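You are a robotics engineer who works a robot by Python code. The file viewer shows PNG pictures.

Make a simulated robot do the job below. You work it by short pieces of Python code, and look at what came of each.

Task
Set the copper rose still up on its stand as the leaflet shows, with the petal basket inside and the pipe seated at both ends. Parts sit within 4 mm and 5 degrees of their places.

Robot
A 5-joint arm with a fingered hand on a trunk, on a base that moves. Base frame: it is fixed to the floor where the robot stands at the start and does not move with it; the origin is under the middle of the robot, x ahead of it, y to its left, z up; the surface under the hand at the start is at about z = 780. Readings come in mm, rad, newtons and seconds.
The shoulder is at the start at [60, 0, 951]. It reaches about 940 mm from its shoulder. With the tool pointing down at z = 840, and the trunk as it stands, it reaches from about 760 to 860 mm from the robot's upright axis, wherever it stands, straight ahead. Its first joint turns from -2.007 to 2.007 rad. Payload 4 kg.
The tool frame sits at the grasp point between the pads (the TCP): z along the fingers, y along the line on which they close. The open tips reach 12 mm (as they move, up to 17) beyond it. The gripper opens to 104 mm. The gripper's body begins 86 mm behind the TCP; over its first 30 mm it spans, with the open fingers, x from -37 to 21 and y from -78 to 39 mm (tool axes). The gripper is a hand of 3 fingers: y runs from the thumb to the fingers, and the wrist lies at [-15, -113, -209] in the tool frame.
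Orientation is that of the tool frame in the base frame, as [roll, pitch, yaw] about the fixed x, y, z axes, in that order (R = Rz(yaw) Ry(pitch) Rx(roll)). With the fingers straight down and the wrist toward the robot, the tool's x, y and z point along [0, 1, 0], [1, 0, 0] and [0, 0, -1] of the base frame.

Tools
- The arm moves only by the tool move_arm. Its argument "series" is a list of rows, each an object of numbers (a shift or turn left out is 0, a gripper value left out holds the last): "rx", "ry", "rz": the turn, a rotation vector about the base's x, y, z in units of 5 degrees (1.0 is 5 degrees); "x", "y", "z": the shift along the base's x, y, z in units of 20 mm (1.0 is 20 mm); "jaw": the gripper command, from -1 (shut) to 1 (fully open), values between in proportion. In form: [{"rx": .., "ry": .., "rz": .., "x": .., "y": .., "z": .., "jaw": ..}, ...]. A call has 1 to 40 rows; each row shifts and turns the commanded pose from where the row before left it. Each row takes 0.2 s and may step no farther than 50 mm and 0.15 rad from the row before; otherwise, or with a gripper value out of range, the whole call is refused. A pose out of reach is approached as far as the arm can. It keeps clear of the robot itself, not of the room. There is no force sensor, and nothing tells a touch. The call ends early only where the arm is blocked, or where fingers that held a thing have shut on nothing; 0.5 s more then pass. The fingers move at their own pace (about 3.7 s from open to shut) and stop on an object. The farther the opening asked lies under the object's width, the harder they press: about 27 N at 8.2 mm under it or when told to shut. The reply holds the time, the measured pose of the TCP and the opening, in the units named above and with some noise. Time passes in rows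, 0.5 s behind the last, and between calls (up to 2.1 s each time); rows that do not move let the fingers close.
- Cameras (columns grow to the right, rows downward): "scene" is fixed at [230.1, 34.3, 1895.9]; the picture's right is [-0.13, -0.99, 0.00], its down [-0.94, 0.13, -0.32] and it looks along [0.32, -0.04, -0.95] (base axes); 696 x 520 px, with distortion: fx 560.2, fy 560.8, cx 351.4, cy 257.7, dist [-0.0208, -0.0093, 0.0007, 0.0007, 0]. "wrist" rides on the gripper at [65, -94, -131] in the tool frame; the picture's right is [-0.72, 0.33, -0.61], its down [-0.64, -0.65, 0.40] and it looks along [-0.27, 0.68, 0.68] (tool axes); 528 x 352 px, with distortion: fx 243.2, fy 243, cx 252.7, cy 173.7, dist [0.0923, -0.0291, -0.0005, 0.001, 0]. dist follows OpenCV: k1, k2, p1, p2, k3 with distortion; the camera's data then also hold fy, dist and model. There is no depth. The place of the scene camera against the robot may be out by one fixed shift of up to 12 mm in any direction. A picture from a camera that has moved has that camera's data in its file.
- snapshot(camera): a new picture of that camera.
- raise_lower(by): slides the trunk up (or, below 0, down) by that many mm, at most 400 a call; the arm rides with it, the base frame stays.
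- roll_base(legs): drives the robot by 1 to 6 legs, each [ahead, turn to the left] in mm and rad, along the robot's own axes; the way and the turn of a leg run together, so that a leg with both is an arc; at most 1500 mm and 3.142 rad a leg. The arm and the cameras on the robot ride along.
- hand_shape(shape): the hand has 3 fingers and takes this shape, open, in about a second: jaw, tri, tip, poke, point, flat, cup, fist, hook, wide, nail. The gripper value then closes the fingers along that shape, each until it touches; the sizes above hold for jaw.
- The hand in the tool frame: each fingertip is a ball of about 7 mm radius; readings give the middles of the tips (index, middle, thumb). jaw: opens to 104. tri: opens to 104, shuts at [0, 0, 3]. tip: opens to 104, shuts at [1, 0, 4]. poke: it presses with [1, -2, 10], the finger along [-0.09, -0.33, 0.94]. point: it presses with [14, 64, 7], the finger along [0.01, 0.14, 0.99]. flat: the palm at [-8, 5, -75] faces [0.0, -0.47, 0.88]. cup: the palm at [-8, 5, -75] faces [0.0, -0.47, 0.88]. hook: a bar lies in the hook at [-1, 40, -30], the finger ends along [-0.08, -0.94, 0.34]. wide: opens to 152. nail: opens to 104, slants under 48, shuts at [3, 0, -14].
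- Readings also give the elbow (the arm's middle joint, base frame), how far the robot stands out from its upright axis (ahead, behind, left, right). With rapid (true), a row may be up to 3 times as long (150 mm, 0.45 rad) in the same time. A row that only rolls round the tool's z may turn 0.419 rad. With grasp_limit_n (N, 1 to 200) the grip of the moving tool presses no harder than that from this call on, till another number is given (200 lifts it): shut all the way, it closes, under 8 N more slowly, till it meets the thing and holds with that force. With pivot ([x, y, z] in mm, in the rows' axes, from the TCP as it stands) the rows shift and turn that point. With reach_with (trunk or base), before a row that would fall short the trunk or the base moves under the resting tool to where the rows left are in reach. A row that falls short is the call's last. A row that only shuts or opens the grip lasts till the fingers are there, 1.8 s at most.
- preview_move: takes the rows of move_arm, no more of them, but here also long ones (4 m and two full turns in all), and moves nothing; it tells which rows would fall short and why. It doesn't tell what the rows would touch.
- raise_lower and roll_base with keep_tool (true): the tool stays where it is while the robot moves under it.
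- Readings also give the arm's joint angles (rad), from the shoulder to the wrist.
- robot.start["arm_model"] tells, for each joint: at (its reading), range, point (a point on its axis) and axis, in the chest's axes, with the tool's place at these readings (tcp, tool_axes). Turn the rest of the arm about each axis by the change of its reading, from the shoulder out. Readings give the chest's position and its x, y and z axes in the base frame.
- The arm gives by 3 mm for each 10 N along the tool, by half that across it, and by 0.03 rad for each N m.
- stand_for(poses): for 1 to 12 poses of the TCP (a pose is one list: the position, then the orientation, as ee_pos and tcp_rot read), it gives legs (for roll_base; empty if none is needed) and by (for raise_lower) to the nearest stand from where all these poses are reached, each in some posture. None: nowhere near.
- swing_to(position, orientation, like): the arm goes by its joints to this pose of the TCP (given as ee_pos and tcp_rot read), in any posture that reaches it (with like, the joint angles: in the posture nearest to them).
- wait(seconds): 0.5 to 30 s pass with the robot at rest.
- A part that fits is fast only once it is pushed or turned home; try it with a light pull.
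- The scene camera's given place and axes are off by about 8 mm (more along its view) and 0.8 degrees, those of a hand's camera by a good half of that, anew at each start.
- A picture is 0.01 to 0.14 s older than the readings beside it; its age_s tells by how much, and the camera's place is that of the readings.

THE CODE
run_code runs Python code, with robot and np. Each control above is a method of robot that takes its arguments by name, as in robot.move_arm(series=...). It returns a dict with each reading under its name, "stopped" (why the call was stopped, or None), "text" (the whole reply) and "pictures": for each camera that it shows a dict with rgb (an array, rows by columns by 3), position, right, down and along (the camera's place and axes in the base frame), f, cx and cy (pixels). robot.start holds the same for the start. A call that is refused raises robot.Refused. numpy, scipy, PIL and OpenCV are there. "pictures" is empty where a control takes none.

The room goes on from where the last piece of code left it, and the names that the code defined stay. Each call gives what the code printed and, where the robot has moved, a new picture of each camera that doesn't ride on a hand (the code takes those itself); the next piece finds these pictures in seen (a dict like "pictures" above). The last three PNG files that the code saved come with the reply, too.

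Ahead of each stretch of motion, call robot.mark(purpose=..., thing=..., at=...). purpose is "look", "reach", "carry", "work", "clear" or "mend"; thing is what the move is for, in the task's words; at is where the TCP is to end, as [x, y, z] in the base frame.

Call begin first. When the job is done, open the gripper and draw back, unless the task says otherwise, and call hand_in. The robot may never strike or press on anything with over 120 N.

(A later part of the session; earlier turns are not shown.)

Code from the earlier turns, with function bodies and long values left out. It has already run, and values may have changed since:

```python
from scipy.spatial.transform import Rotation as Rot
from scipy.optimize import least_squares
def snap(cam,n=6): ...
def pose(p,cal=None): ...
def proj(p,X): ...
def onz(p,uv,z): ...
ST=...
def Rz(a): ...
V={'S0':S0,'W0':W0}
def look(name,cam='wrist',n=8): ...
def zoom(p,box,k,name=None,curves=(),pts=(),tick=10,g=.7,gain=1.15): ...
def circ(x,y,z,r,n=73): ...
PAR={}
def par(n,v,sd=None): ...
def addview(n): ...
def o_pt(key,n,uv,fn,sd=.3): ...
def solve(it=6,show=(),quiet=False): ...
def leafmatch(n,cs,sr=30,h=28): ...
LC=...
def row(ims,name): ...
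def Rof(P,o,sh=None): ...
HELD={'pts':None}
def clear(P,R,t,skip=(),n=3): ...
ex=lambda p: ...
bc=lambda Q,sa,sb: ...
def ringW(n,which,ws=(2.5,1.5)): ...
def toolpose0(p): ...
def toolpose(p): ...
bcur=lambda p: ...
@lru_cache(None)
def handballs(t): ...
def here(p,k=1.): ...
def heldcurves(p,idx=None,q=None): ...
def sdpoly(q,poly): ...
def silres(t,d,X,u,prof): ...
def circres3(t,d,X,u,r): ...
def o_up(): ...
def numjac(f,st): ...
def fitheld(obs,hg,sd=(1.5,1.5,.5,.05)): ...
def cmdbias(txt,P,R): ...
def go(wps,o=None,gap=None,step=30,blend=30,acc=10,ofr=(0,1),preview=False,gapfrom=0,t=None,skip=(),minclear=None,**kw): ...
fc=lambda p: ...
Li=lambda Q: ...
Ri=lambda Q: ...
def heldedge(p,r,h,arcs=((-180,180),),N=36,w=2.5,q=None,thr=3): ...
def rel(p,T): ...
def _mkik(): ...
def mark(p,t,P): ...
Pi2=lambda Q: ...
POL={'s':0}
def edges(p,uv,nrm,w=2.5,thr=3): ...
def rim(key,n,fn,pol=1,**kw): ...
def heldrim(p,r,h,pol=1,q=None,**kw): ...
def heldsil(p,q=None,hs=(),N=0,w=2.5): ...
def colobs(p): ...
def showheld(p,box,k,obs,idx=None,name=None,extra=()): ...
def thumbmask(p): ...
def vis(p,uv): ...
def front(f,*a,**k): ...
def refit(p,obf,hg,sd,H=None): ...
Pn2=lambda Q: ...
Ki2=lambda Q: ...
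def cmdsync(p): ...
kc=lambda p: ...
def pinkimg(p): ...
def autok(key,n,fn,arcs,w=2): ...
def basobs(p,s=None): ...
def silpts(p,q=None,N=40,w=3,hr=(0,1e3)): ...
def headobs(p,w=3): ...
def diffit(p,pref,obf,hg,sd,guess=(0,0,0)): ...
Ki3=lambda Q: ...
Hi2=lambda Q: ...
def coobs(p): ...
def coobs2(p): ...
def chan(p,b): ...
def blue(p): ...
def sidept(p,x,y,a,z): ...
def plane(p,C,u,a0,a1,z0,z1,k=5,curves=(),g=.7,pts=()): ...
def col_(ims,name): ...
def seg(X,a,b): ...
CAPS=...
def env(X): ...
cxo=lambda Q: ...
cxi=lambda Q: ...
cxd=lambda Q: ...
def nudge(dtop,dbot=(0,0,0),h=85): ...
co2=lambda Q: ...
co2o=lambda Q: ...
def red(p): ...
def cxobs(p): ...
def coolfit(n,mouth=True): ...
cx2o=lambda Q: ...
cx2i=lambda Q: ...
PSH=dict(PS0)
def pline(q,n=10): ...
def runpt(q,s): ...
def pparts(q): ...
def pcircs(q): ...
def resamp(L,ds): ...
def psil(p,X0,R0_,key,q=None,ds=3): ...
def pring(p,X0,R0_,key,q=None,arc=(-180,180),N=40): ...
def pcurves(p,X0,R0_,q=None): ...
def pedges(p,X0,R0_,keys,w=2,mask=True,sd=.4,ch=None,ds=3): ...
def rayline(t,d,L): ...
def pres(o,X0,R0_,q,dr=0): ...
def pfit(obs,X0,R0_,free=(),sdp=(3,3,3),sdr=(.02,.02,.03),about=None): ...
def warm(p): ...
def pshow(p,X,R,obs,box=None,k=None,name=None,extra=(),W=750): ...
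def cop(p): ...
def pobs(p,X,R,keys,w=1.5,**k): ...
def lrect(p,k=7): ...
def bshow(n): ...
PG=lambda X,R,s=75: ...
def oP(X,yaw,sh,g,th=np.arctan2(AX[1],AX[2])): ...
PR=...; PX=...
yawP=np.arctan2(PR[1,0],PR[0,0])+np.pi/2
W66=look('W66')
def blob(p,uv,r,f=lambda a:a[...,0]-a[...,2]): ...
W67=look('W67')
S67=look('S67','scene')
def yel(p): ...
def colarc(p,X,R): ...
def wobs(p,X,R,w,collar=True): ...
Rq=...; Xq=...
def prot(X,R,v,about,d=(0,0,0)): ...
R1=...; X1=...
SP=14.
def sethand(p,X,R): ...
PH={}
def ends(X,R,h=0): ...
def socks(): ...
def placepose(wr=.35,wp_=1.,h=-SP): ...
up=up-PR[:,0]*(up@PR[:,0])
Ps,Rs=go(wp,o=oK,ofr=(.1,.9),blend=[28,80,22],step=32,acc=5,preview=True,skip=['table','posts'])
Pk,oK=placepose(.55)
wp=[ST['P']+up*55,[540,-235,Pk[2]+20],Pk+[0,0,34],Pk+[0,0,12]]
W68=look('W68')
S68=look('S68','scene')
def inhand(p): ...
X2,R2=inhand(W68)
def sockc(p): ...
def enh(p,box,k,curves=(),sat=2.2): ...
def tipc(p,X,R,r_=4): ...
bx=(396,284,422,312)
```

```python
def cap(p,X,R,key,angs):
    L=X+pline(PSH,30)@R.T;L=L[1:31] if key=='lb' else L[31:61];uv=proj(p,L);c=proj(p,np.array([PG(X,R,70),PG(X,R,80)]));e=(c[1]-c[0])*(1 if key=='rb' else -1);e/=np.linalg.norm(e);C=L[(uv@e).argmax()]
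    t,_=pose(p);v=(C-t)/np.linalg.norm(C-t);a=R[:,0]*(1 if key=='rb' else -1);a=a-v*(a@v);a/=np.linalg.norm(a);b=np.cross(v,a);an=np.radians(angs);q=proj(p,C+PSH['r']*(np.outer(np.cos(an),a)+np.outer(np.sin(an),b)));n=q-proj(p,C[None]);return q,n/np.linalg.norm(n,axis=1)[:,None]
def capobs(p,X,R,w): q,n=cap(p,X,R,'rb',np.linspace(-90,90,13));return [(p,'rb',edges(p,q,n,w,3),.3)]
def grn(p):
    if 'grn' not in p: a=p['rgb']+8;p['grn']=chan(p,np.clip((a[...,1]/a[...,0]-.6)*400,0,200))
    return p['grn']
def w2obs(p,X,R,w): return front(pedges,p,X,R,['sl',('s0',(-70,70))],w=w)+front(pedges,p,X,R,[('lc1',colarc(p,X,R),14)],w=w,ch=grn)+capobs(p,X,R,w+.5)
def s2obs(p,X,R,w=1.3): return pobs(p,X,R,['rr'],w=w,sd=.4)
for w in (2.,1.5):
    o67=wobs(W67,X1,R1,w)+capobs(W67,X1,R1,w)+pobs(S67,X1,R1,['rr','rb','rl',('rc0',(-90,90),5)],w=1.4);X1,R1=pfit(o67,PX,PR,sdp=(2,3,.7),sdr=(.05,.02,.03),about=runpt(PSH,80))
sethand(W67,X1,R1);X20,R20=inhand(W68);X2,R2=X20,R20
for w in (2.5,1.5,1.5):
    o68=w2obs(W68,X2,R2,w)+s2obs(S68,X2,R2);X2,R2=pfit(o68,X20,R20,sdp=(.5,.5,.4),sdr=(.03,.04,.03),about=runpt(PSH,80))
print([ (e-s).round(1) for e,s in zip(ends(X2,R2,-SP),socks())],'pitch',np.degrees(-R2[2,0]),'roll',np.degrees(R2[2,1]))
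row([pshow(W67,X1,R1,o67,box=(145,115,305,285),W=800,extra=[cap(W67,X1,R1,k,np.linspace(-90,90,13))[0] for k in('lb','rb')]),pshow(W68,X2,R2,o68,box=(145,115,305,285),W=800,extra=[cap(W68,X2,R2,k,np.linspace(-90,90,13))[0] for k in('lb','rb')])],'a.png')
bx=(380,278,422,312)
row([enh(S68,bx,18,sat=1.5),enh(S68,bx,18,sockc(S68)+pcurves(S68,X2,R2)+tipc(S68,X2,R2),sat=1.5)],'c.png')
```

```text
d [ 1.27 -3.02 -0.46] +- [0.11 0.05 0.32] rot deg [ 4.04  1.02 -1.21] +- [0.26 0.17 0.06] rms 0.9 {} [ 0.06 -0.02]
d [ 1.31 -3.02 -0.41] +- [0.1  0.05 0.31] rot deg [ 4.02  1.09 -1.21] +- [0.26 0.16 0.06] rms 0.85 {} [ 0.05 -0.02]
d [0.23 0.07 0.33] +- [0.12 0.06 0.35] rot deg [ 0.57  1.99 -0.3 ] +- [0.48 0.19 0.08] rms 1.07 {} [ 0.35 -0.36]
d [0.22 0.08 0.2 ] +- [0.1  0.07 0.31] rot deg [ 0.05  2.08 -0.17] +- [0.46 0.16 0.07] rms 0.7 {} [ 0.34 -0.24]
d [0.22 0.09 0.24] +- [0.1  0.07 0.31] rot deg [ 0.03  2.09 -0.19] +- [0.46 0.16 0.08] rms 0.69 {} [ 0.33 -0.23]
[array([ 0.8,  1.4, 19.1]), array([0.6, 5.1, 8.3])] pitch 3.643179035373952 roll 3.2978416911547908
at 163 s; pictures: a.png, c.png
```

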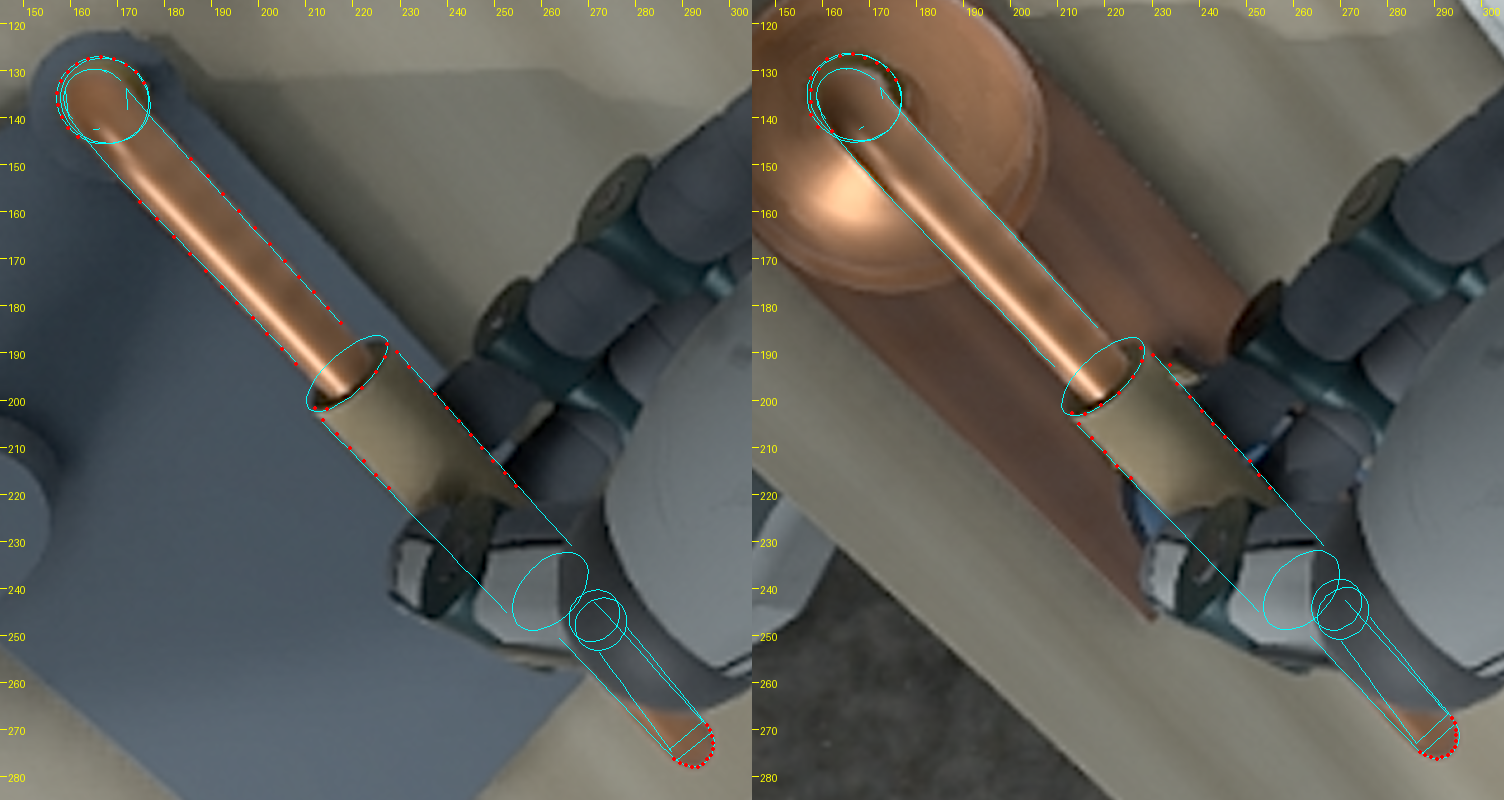

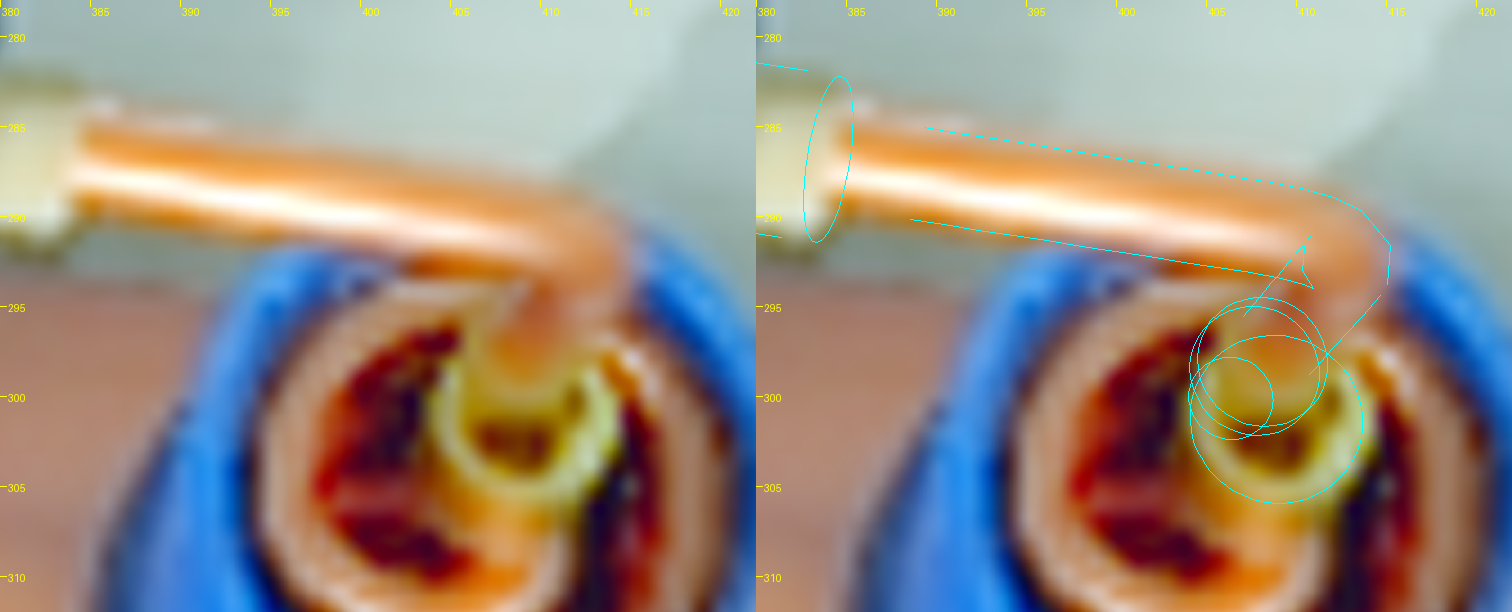

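```python
X2,R2=prot(X2,R2,[.004,-np.radians(1.1),0],runpt(PSH,80));sethand(W68,X2,R2)
print([ (e-s).round(1) for e,s in zip(ends(X2,R2,-SP),socks())])
P0=ST['P'].copy();c=np.array([-.8,-2.6,0])
r=go([P0+c-[0,0,4],P0+c-[0,0,13]],blend=2,step=3.5,acc=2,skip=['table'])
def pipelook(i):
    global X2,R2
    W=look('W%d'%i);addview('W%d'%i);S=look('S%d'%i,'scene');S['rgb']=np.mean([snap('scene',4)['rgb'] for _ in range(2)]+[S['rgb']],0);addview('S%d'%i);leafmatch('W%d'%i,LC,10);solve(it=3,quiet=True);here(W,0)
    X0,R0_=prot(*inhand(W),[0,np.radians(1.1),0],runpt(PSH,80));X,R=X0,R0_
    for w in (3,1.5,1.5):
        o=w2obs(W,X,R,w)+s2obs(S,X,R);X,R=pfit(o,X0,R0_,sdp=(.5,.7,.7),sdr=(.03,.04,.03),about=runpt(PSH,80))
    X2,R2=prot(X,R,[0,-np.radians(1.1),0],runpt(PSH,80))
    print('tips',[ (e-s).round(1) for e,s in zip(ends(X2,R2,-SP),socks())],'collars',[ (e-s).round(1) for e,s in zip(ends(X2,R2,0),socks())],'pitch %.1f roll %.1f'%(np.degrees(-R2[2,0]),np.degrees(R2[2,1])))
    bx=(146,116,192,162);row([pshow(W,X,R,o,box=(145,115,305,285),W=560),enh(W,bx,12),enh(W,bx,12,sockc(W)+[pring(W,X2,R2,'lc1')[0]])],'a.png')
    bx=(396,284,422,312);row([zoom(S,bx,19),enh(S,bx,19,sat=1.5),enh(S,bx,19,sockc(S)+[pring(S,X2,R2,'rc1')[0]],sat=1.5)],'c.png');return W,S
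W69,S69=pipelook(69)
```

```text
[array([ 0.9,  0.9, 17.6]), array([0.5, 3.4, 9.6])]
rows 6 clearance (-3.6, 'coilsock', 'held', 5) q [0.054 2.142 0.927] [0.075 2.156 0.963] | every row is in reach | bias [ 0.3  0.3 -0.9]
t 164.9 stop None ee [458.9, -29.1, 1062.5] err [ 0.6  1.  -0.6] rerr [-0.003 -0.002  0.006] gap 8.7 
 tips [[6.3, 8.5, 3.7], [-11.4, 9.3, 3.8], [1.1, -14.5, 3.0]] q [0.239, 0.08, 0.0, 2.154, 0.0, 0.923, -0.55] chest [145.9, 191.0, 1150.8]
pos bias [ 0.77 -0.55  0.25] rot [-0.001 -0.001  0.004]
d [ 0.35 -0.15 -1.62] +- [0.17 0.07 0.49] rot deg [-3.57 -1.26 -0.3 ] +- [0.6 0.2 0.1] rms 1.33 {} [ 0.16 -0.13]
d [ 0.38 -0.22 -1.91] +- [0.16 0.07 0.46] rot deg [-3.71 -1.37 -0.33] +- [0.55 0.19 0.09] rms 0.9 {} [ 0.29 -0.12]
d [ 0.45 -0.24 -2.04] +- [0.15 0.07 0.45] rot deg [-4.  -1.4 -0.3] +- [0.49 0.19 0.07] rms 0.86 {} [ 0.31 -0.13]
tips [array([-1.4, -4.3,  0.1]), array([-6.5, -2.2, -4.4])] collars [array([-1.4, -4.6, 14.1]), array([-6.4, -2.5,  9.6])] pitch 1.1 roll -0.6
at 165 s; pictures: scene, a.png, c.png
```

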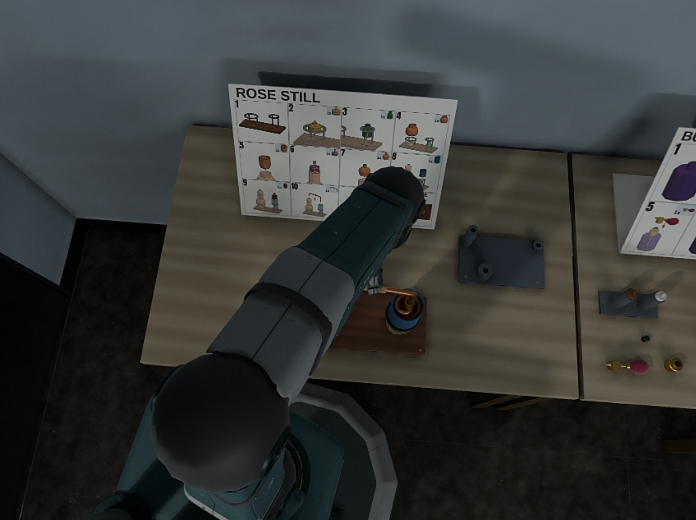

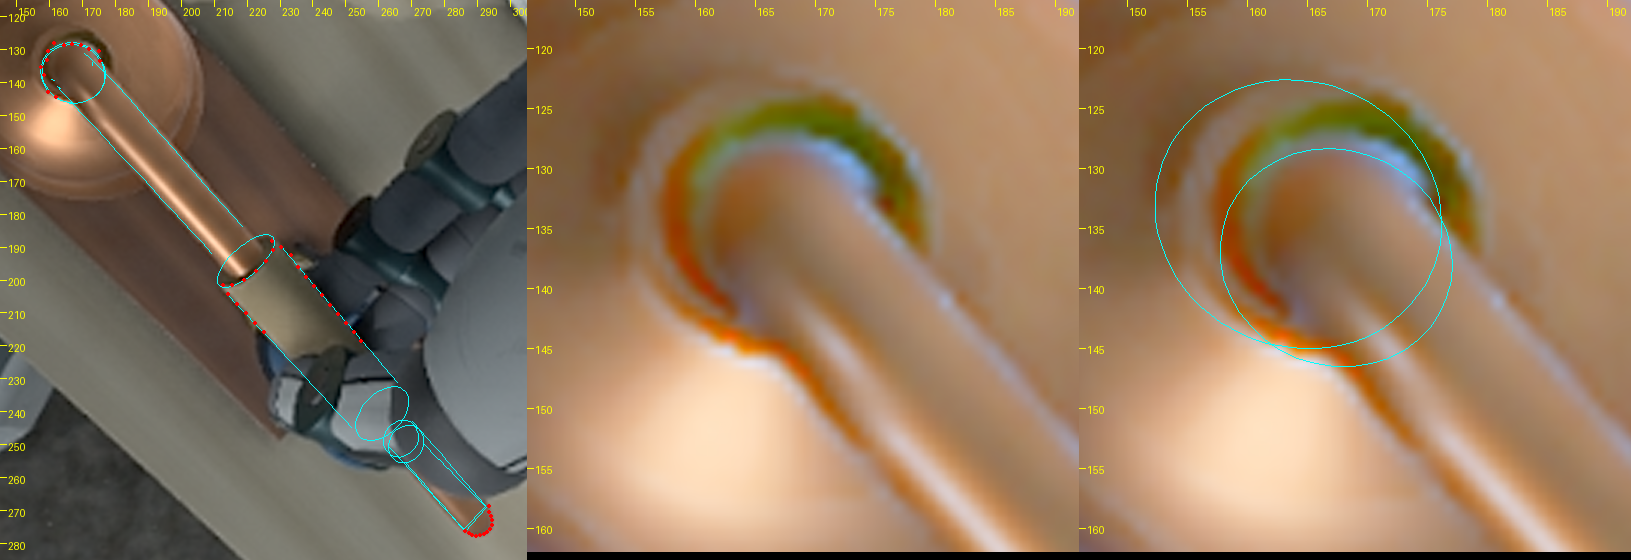

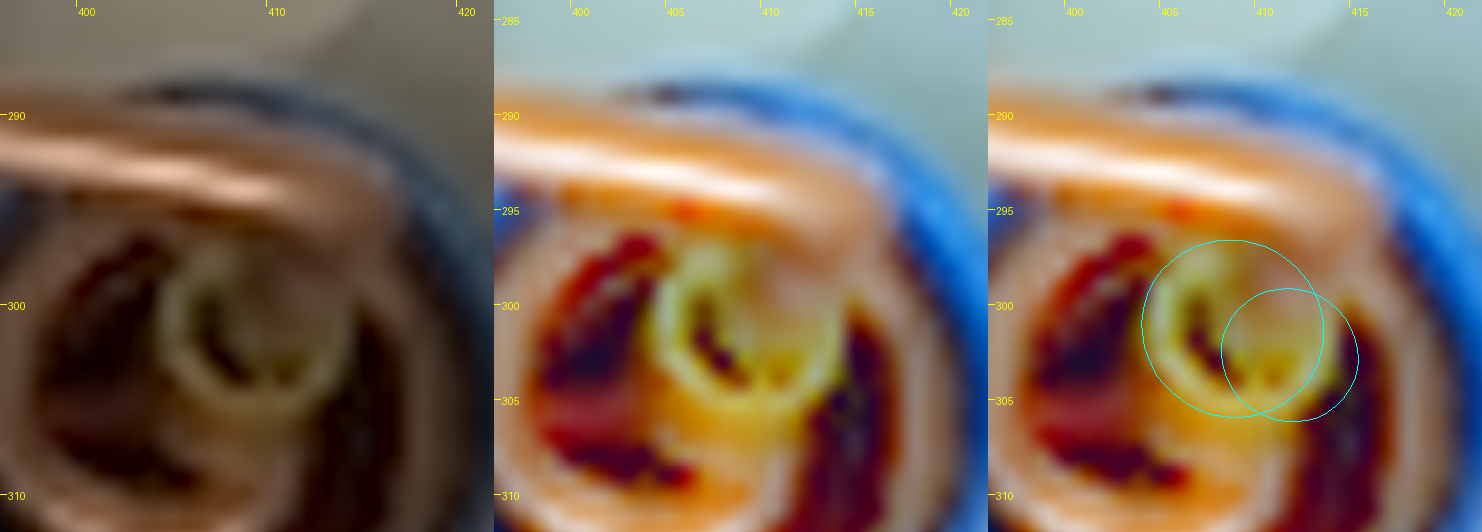

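```python
def colobs(p,X,R,w):
    POL.update(s=-1,c=proj(p,(X+R@[0,0,PSH['hc']])[None])[0])
    try: return front(pedges,p,X,R,[('lc1',colarc(p,X,R),16)],w=w,ch=grn)
    finally: POL['s']=0
def grn(p):
    if 'grn2' not in p: a=p['rgb']+8;p['grn2']=chan(p,np.clip((a[...,1]/np.sqrt(a[...,0]*a[...,2])-.98)*700,0,200))
    return p['grn2']
def lcap(p,X,R,w):
    q,n=cap(p,X,R,'lb',np.linspace(-80,80,11));POL.update(s=1,c=q.mean(0)-5*n.mean(0))
    try: return [(p,'lb',edges(grn(p),q,n,w,3),.5)]
    finally: POL['s']=0
def w2obs(p,X,R,w): return front(pedges,p,X,R,['sl',('s0',(-70,70))],w=w)+colobs(p,X,R,w+1)+capobs(p,X,R,w+.5)+[o for o in lcap(p,X,R,w+.5) if len(o[2])]
def pipefit(W,S,prior,sdz=.5):
    X0,R0_=prior;X,R=X0,R0_
    for w in (3.5,2,1.5):
        o=w2obs(W,X,R,w)+s2obs(S,X,R);X,R=pfit(o,X0,R0_,sdp=(.5,.7,sdz),sdr=(.03,.04,.03),about=runpt(PSH,80))
    print('tips',[ (e-s).round(1) for e,s in zip(ends(X,R,-SP),socks())],'collars',[ (e-s).round(1) for e,s in zip(ends(X,R,0),socks())],'pitch %.1f roll %.1f'%(np.degrees(-R[2,0]),np.degrees(R[2,1])),'rc px',proj(S,ends(X,R,PSH['hc'])[1][None]).round(1));return X,R,o
Xa,Ra,oa=pipefit(W68,S68,prot(*inhand(W68),[0,.02,0],runpt(PSH,80)));Xb,Rb2,ob2=pipefit(W69,S69,inhand(W69))
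bx=(146,116,192,162)
row([pshow(W69,Xb,Rb2,ob2,box=(145,115,305,285),W=560),zoom(grn(W69),bx,12,pts=[q for o in ob2 if o[0] is W69 for q in o[2]]),enh(W69,bx,12,sockc(W69)+[pring(W69,Xb,Rb2,'lc1')[0]])],'a.png')
row([zoom(p,(125,95,225,195),7.5,curves=[proj(p,circ(*PAR['hd2'][:2],z,r_)) for z,r_ in [(990,29),(1030.8,8.25)]]+[proj(p,circ(*PAR['pot2'][:2],880,45))]) for p in (W68,W69)],'b.png')
bx=(385,280,430,325);row([zoom(p,bx,16,curves=[proj(p,circ(*co2(PAR)))]) for p in (S68,S69)],'c.png')
```

```text
d [-0.1   0.12  0.2 ] +- [0.11 0.08 0.33] rot deg [ 0.37  0.15 -0.23] +- [0.47 0.16 0.06] rms 1.49 {} [ 0.33 -0.15]
d [-0.17  0.07  0.25] +- [0.11 0.07 0.33] rot deg [ 0.51  0.09 -0.22] +- [0.44 0.17 0.06] rms 0.98 {} [ 0.34 -0.19]
d [-0.14  0.05  0.3 ] +- [0.1  0.07 0.33] rot deg [ 0.61  0.16 -0.23] +- [0.45 0.15 0.06] rms 0.84 {} [ 0.35 -0.19]
tips [array([ 1.5,  1.4, 19.8]), array([1.7, 5.3, 8.5])] collars [array([ 0.3,  0.8, 33.7]), array([ 0.5,  4.6, 22.4])] pitch 3.9 roll 4.1 rc px [[408.  297.6]]
d [-0.65 -0.11  0.19] +- [0.11 0.09 0.34] rot deg [-0.03  0.49 -1.05] +- [0.57 0.19 0.08] rms 1.31 {} [0.15 0.03]
d [-0.65 -0.22  0.05] +- [0.11 0.08 0.33] rot deg [ 0.78  0.42 -1.19] +- [0.55 0.19 0.08] rms 1.04 {} [0.26 0.01]
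d [-0.58 -0.24  0.04] +- [0.1  0.08 0.32] rot deg [ 0.66  0.55 -1.17] +- [0.55 0.17 0.08] rms 0.97 {} [0.29 0.04]
tips [array([ 2.3, -3.4,  5.2]), array([ 0. ,  0.2, -4.4])] collars [array([ 1.2, -3.9, 19.1]), array([-1.1, -0.3,  9.5])] pitch 3.2 roll 4.0 rc px [[410.2 300.1]]
at 165 s; pictures: a.png, b.png, c.png
```

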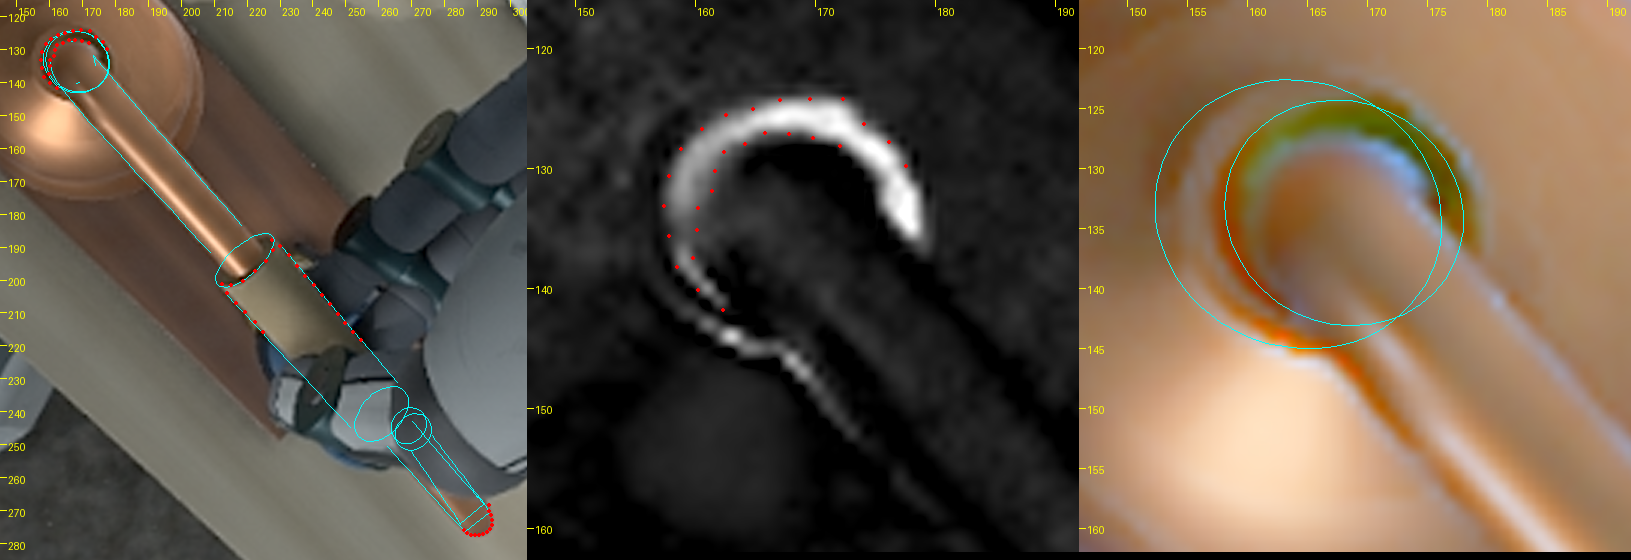

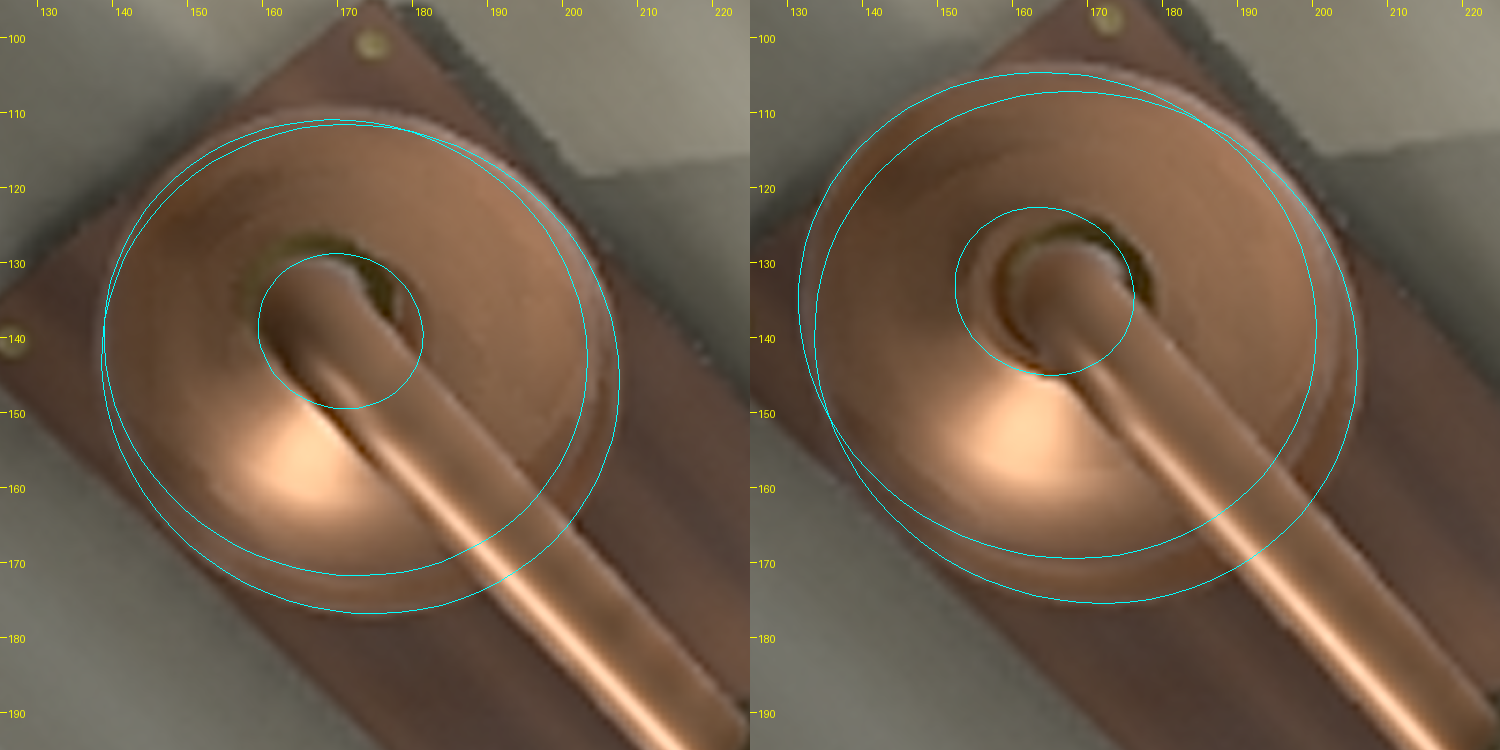

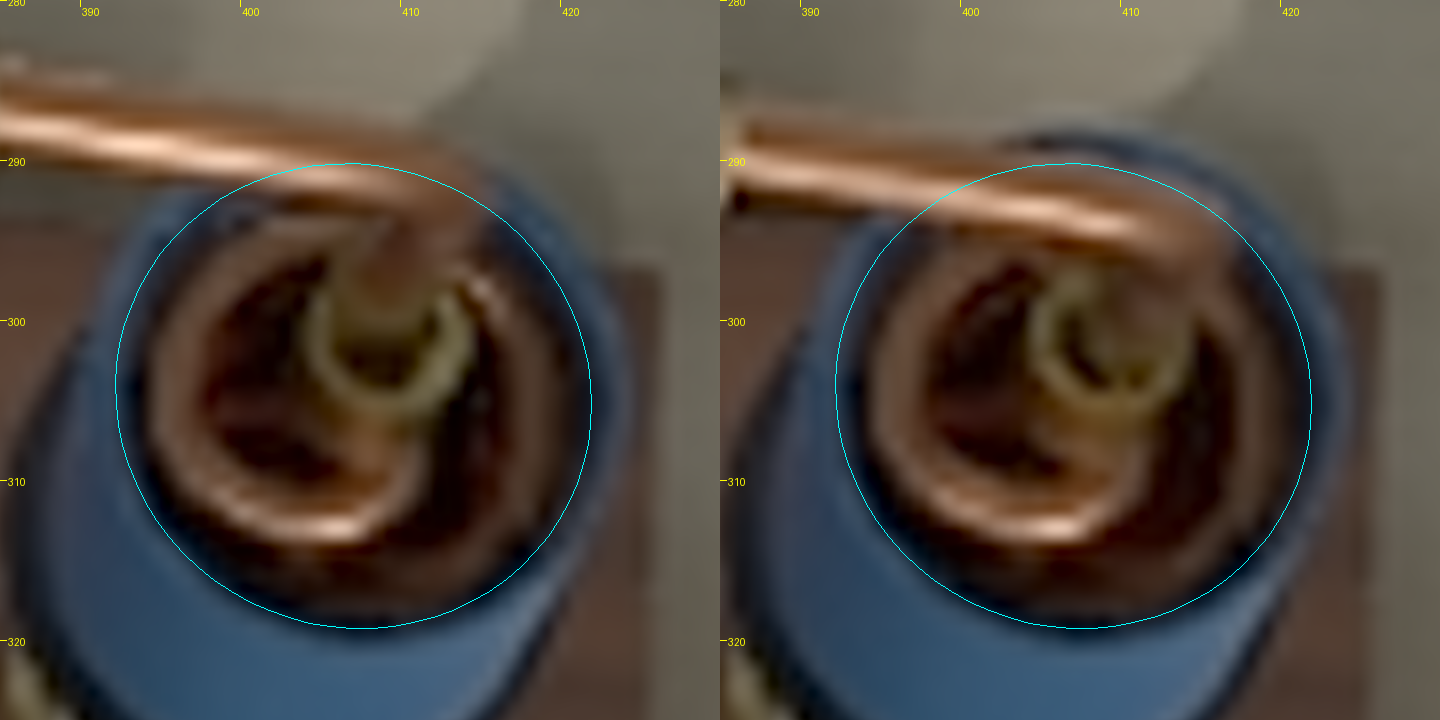

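```python
print(PAR['scr'],proj(W68,PAR['scr'][None]),proj(W69,PAR['scr'][None]))
gy=lambda a:a[...,1]-.5*a[...,0]-.3*a[...,2]
for k,s in (('bs1',(174.7,101)),('bs2',(126.5,140.5))):
    X=np.ravel(onz(W68,np.array([s]),793.5));par(k,X,[50,50,.5])
def boardtie(n):
    p=V[n]
    for k in ('bs1','bs2'):
        X=PAR[k];uv0=proj(p,X[None])[0];r_=3.8*p['f']/np.linalg.norm(pose(p)[0]-X)+1.2;uv=blob(p,uv0,r_,gy);print(k,n,(uv-uv0).round(2),end='; ');o_pt(k,n,uv,(lambda k:lambda Q:Q[k])(k),.15)
for n in ['W68','W69']: boardtie(n)
solve(it=4,quiet=True);here(W68,0);here(W69,0)
def headfit(p,c0=None):
    c=np.array(PAR['hd2'][:2] if c0 is None else c0);out={}
    for nm,z,r_,arc,w in (('neck',1030.8,8.25,(90,230),2),('onion',992,29.3,(-30,230),2.2)):
        cc=c.copy();rr=r_
        for _ in range(3):
            a=np.radians(np.linspace(*arc,24))+yawP;f=lambda a:proj(p,np.c_[cc[0]+rr*np.cos(a),cc[1]+rr*np.sin(a),np.full(len(a),z)]);uv=f(a);tg=f(a+.01)-uv;tg/=np.linalg.norm(tg,axis=1)[:,None];e=edges(p,uv,np.c_[-tg[:,1],tg[:,0]],w,1.5);Y=np.atleast_2d(onz(p,e,z))[:,:2]
            s=least_squares(lambda x:np.r_[(np.linalg.norm(Y-x[:2],axis=1)-x[2])/.25,(x[2]-r_)/(.05 if nm=='neck' else .3)],[*cc,rr],loss='soft_l1');cc=s.x[:2];rr=s.x[2];w=1.3
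        out[nm]=(cc,rr,e,z);print(nm,(cc-PAR['hd2'][:2]).round(2),round(rr,2),len(e))
    return out
h68=headfit(W68);h69=headfit(W69,PAR['hd2'][:2]+[.5,-.8])
row([zoom(p,(125,95,215,185),8.5,curves=[proj(p,circ(*v[0],v[3],v[1])) for v in h.values()],pts=[q for v in h.values() for q in v[2]]) for p,h in ((W68,h68),(W69,h69))],'b.png')
Xb,Rb2,ob2=pipefit(W69,S69,inhand(W69))
```

```text
[536.301  95.96  794.457] [[174.622 101.27 ]] [[172.213  97.329]]
bs1 W68 [-0.07 -0.03]; bs2 W68 [-0.1  0. ]; bs1 W69 [0.4  0.39]; bs2 W69 [0.31 0.49]; pos bias [ 0.94  3.95 13.53] rot [-0.002 -0.002  0.003]
pos bias [ 0.74 -0.35  0.36] rot [-0.001 -0.001  0.004]
neck [0.83 0.48] 8.27 23
onion [ 1.03 -0.21] 29.59 22
neck [ 0.61 -0.99] 8.27 24
onion [ 0.99 -0.82] 29.87 23
d [-0.65 -0.1   0.22] +- [0.11 0.08 0.34] rot deg [-0.05  0.5  -1.05] +- [0.56 0.19 0.08] rms 1.3 {} [0.17 0.03]
d [-0.66 -0.21  0.07] +- [0.11 0.08 0.32] rot deg [ 0.71  0.43 -1.2 ] +- [0.55 0.19 0.08] rms 1.03 {} [0.29 0.01]
d [-0.59 -0.22  0.08] +- [0.1  0.08 0.32] rot deg [ 0.67  0.52 -1.16] +- [0.55 0.18 0.08] rms 0.98 {} [0.28 0.03]
tips [array([ 2.4, -3.2,  5.3]), array([-0. ,  0.4, -4.3])] collars [array([ 1.2, -3.7, 19.2]), array([-1.2, -0.1,  9.7])] pitch 3.2 roll 4.1 rc px [[410.  300.1]]
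at 165 s; pictures: b.png
```

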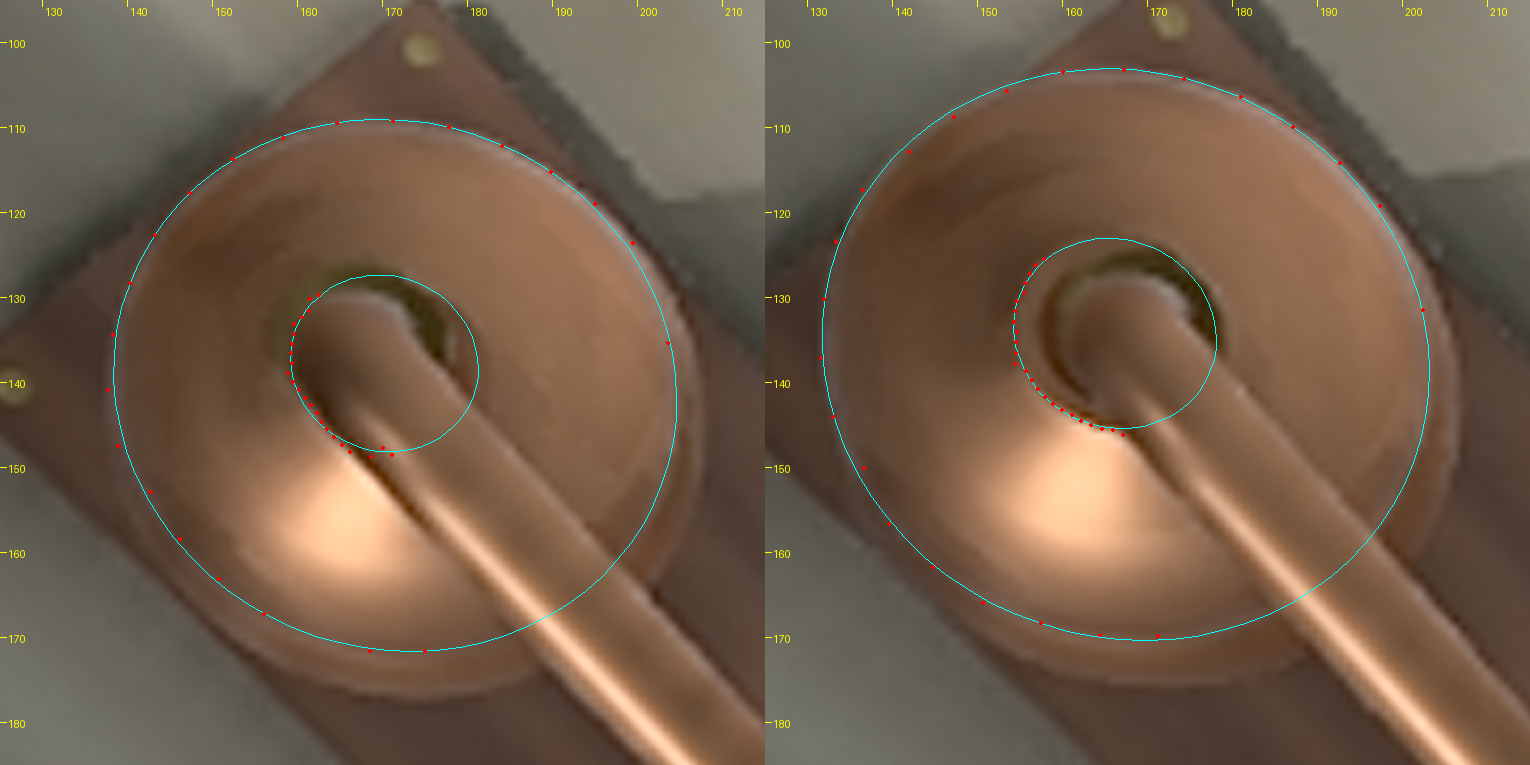

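```python
HS=PAR['hd2']+[.75,-.8,1.55]
def socks(): return HS,PAR['cx2'].copy()
def o_yaw(P,dyaw,dth=0):
    y0=np.arctan2(ST['R'][1,0],ST['R'][0,0]);return np.array([ST['o'][0]+dth,least_squares(lambda x:(lambda R:np.arctan2(R[1,0],R[0,0]))(Rof(P,[ST['o'][0]+dth,x[0]]))-y0-dyaw,[ST['o'][1]]).x[0]])
P1=ST['P']+[-.5,1.7,-3.5]
r=go([P1],o=o_yaw(P1,.008),step=2.5,acc=3,skip=['table'])
def pipelook(i):
    global X2,R2
    W=look('W%d'%i);addview('W%d'%i);S=look('S%d'%i,'scene');S['rgb']=np.mean([snap('scene',4)['rgb'] for _ in range(2)]+[S['rgb']],0);addview('S%d'%i);leafmatch('W%d'%i,LC,10);solve(it=2,quiet=True);boardtie('W%d'%i);solve(it=3,quiet=True);here(W,0)
    h=headfit(W,HS[:2]);X2,R2,o=pipefit(W,S,inhand(W));sethand(W,X2,R2)
    bx=(146,116,192,162);row([pshow(W,X2,R2,o,box=(145,115,305,285),W=560),enh(W,bx,12),enh(W,bx,12,sockc(W)+[pring(W,X2,R2,'lc1')[0]])],'a.png')
    bx=(396,284,422,312);row([zoom(S,bx,19),enh(S,bx,19,sat=1.5),enh(S,bx,19,sockc(S)+[pring(S,X2,R2,'rc1')[0]],sat=1.5)],'c.png');return W,S
sethand(W69,Xb,Rb2);W70,S70=pipelook(70)
```

```text
rows 3 clearance (-5.2, 'coilsock', 'held', 2) q [0.076 2.158 0.916] [0.077 2.165 0.924] | every row is in reach | bias [ 0.2 -0.1 -1.1]
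t 165.7 stop None ee [457.9, -29.2, 1058.8] err [ 0.1 -0.8 -0.8] rerr [-0.003 -0.003 -0.004] gap 8.7 
 tips [[6.3, 8.5, 3.7], [-11.4, 9.3, 3.8], [1.1, -14.5, 3.0]] q [0.237, 0.08, 0.0, 2.164, 0.0, 0.911, -0.548] chest [145.9, 191.0, 1150.8]
bs1 W70 [-0.26  0.15]; bs2 W70 [-0.26  0.23]; pos bias [ 0.08 -0.41  0.47] rot [-0.002 -0.001 -0.004]
neck [ 0.61 -0.77] 8.26 24
onion [ 1.1  -0.97] 29.89 24
d [ 0.14  0.01 -0.19] +- [0.1  0.07 0.32] rot deg [ 0.6  -0.18 -0.15] +- [0.45 0.18 0.06] rms 1.37 {} [ 0.49 -0.08]
d [ 0.13  0.01 -0.18] +- [0.1  0.07 0.32] rot deg [ 0.65 -0.17 -0.16] +- [0.47 0.18 0.07] rms 1.48 {} [ 0.5  -0.07]
d [ 0.18  0.01 -0.12] +- [0.09 0.07 0.31] rot deg [ 0.57 -0.09 -0.14] +- [0.46 0.16 0.07] rms 1.22 {} [ 0.5  -0.07]
tips [array([ 0.9, -1.1,  1.6]), array([-0.5,  1.5, -7.6])] collars [array([-0.4, -1.6, 15.6]), array([-1.8,  1.1,  6.3])] pitch 3.0 roll 4.6 rc px [[409.2 301. ]]
at 166 s; pictures: scene, a.png, c.png
```

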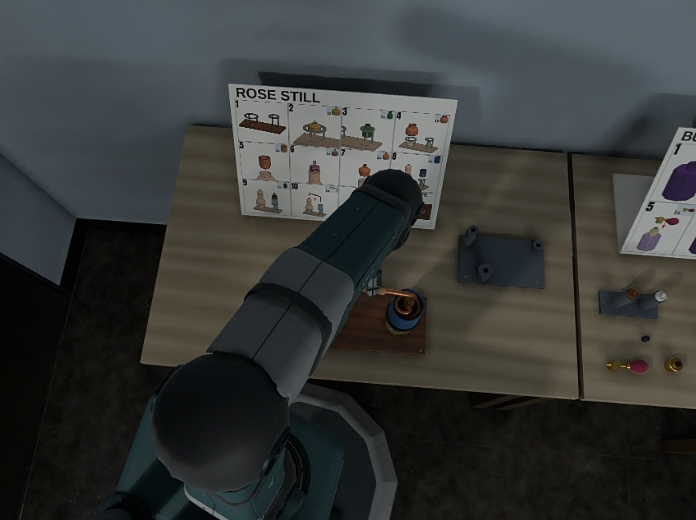

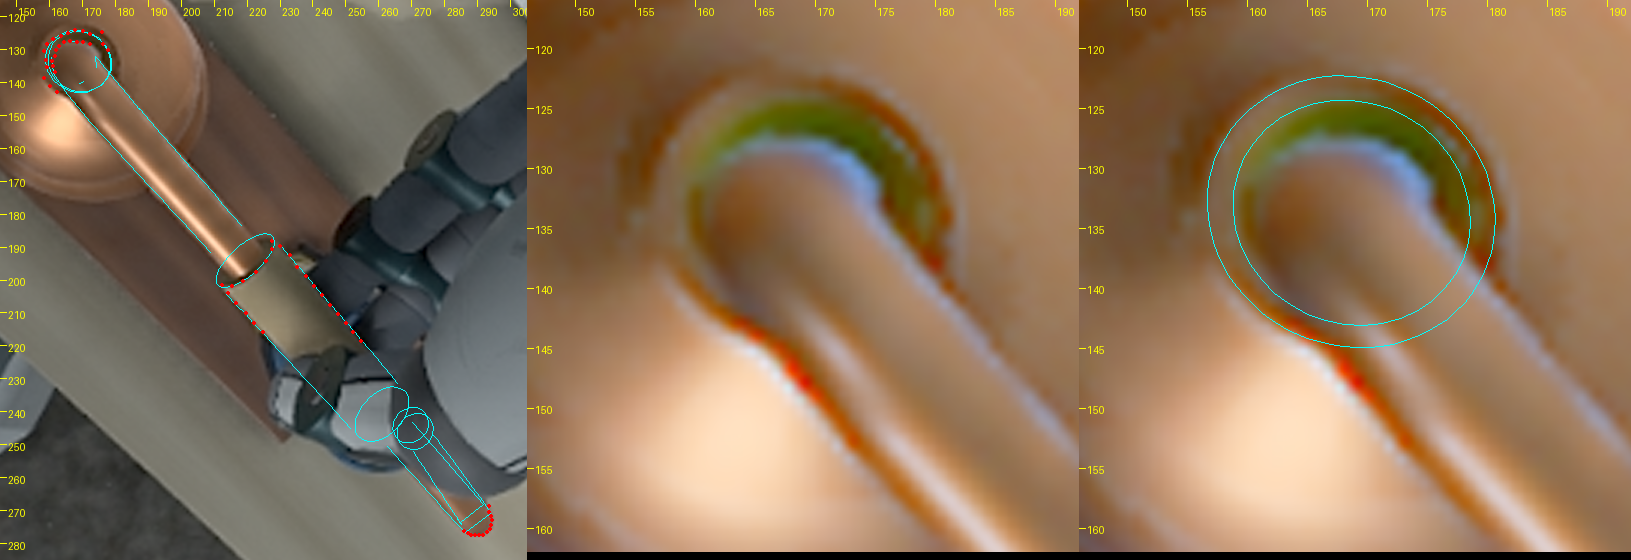

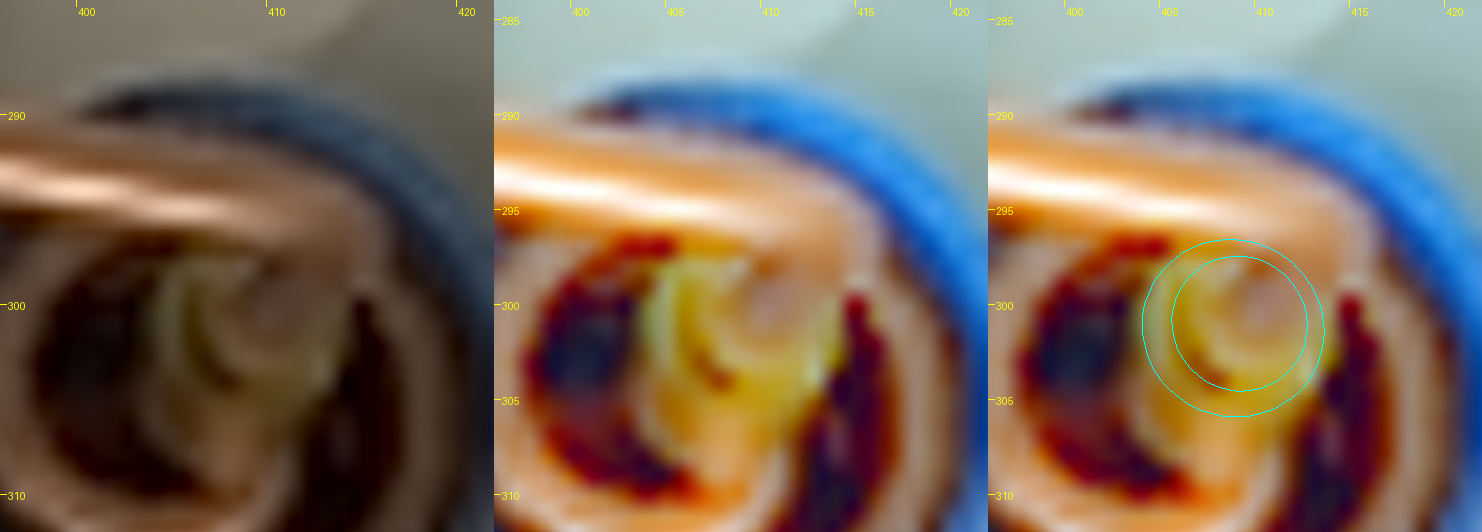

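```python
P1=ST['P']+[.7,.3,-8]
r=go([P1],o=o_yaw(P1,.002),step=2.5,acc=2,skip=['table'])
W71,S71=pipelook(71)
```

```text
rows 5 clearance (-6.4, 'coilsock', 'held', 4) q [0.079 2.166 0.892] [0.092 2.174 0.913] | every row is in reach | bias [ 0.2  0.3 -1.1]
t 167.0 stop None ee [458.9, -26.0, 1050.3] err [ 0.4  2.1 -1.3] rerr [-0.001 -0.003  0.003] gap 8.7 
 tips [[6.3, 8.5, 3.7], [-11.2, 8.1, 4.1], [1.1, -14.5, 3.0]] q [0.234, 0.096, 0.0, 2.173, 0.0, 0.888, -0.553] chest [145.9, 191.1, 1150.8]
bs1 W71 [ 0.19 -0.32]; bs2 W71 [ 0.24 -0.36]; pos bias [ 0.4  -0.03 -0.08] rot [-0.     0.     0.002]
neck [ 0.87 -0.8 ] 8.25 24
onion [ 1.16 -1.17] 30.07 24
d [-0.04  0.02 -0.23] +- [0.12 0.08 0.36] rot deg [ 0.22 -1.29  0.4 ] +- [0.59 0.19 0.09] rms 1.89 {} [0.43 0.06]
d [-0.16  0.01  0.08] +- [0.12 0.08 0.33] rot deg [-0.11 -1.24  0.5 ] +- [0.54 0.19 0.08] rms 1.27 {} [0.44 0.04]
d [-0.13  0.03  0.21] +- [0.12 0.08 0.34] rot deg [-0.09 -1.13  0.5 ] +- [0.55 0.18 0.08] rms 1.2 {} [0.45 0.03]
tips [array([ 0.5, -0.5, -8.3]), array([  0.9,   0.5, -14.7])] collars [array([-0.6, -0.7,  5.7]), array([-0.3,  0.3, -0.7])] pitch 1.9 roll 4.5 rc px [[409.  301.1]]
at 167 s; pictures: scene, a.png, c.png
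```

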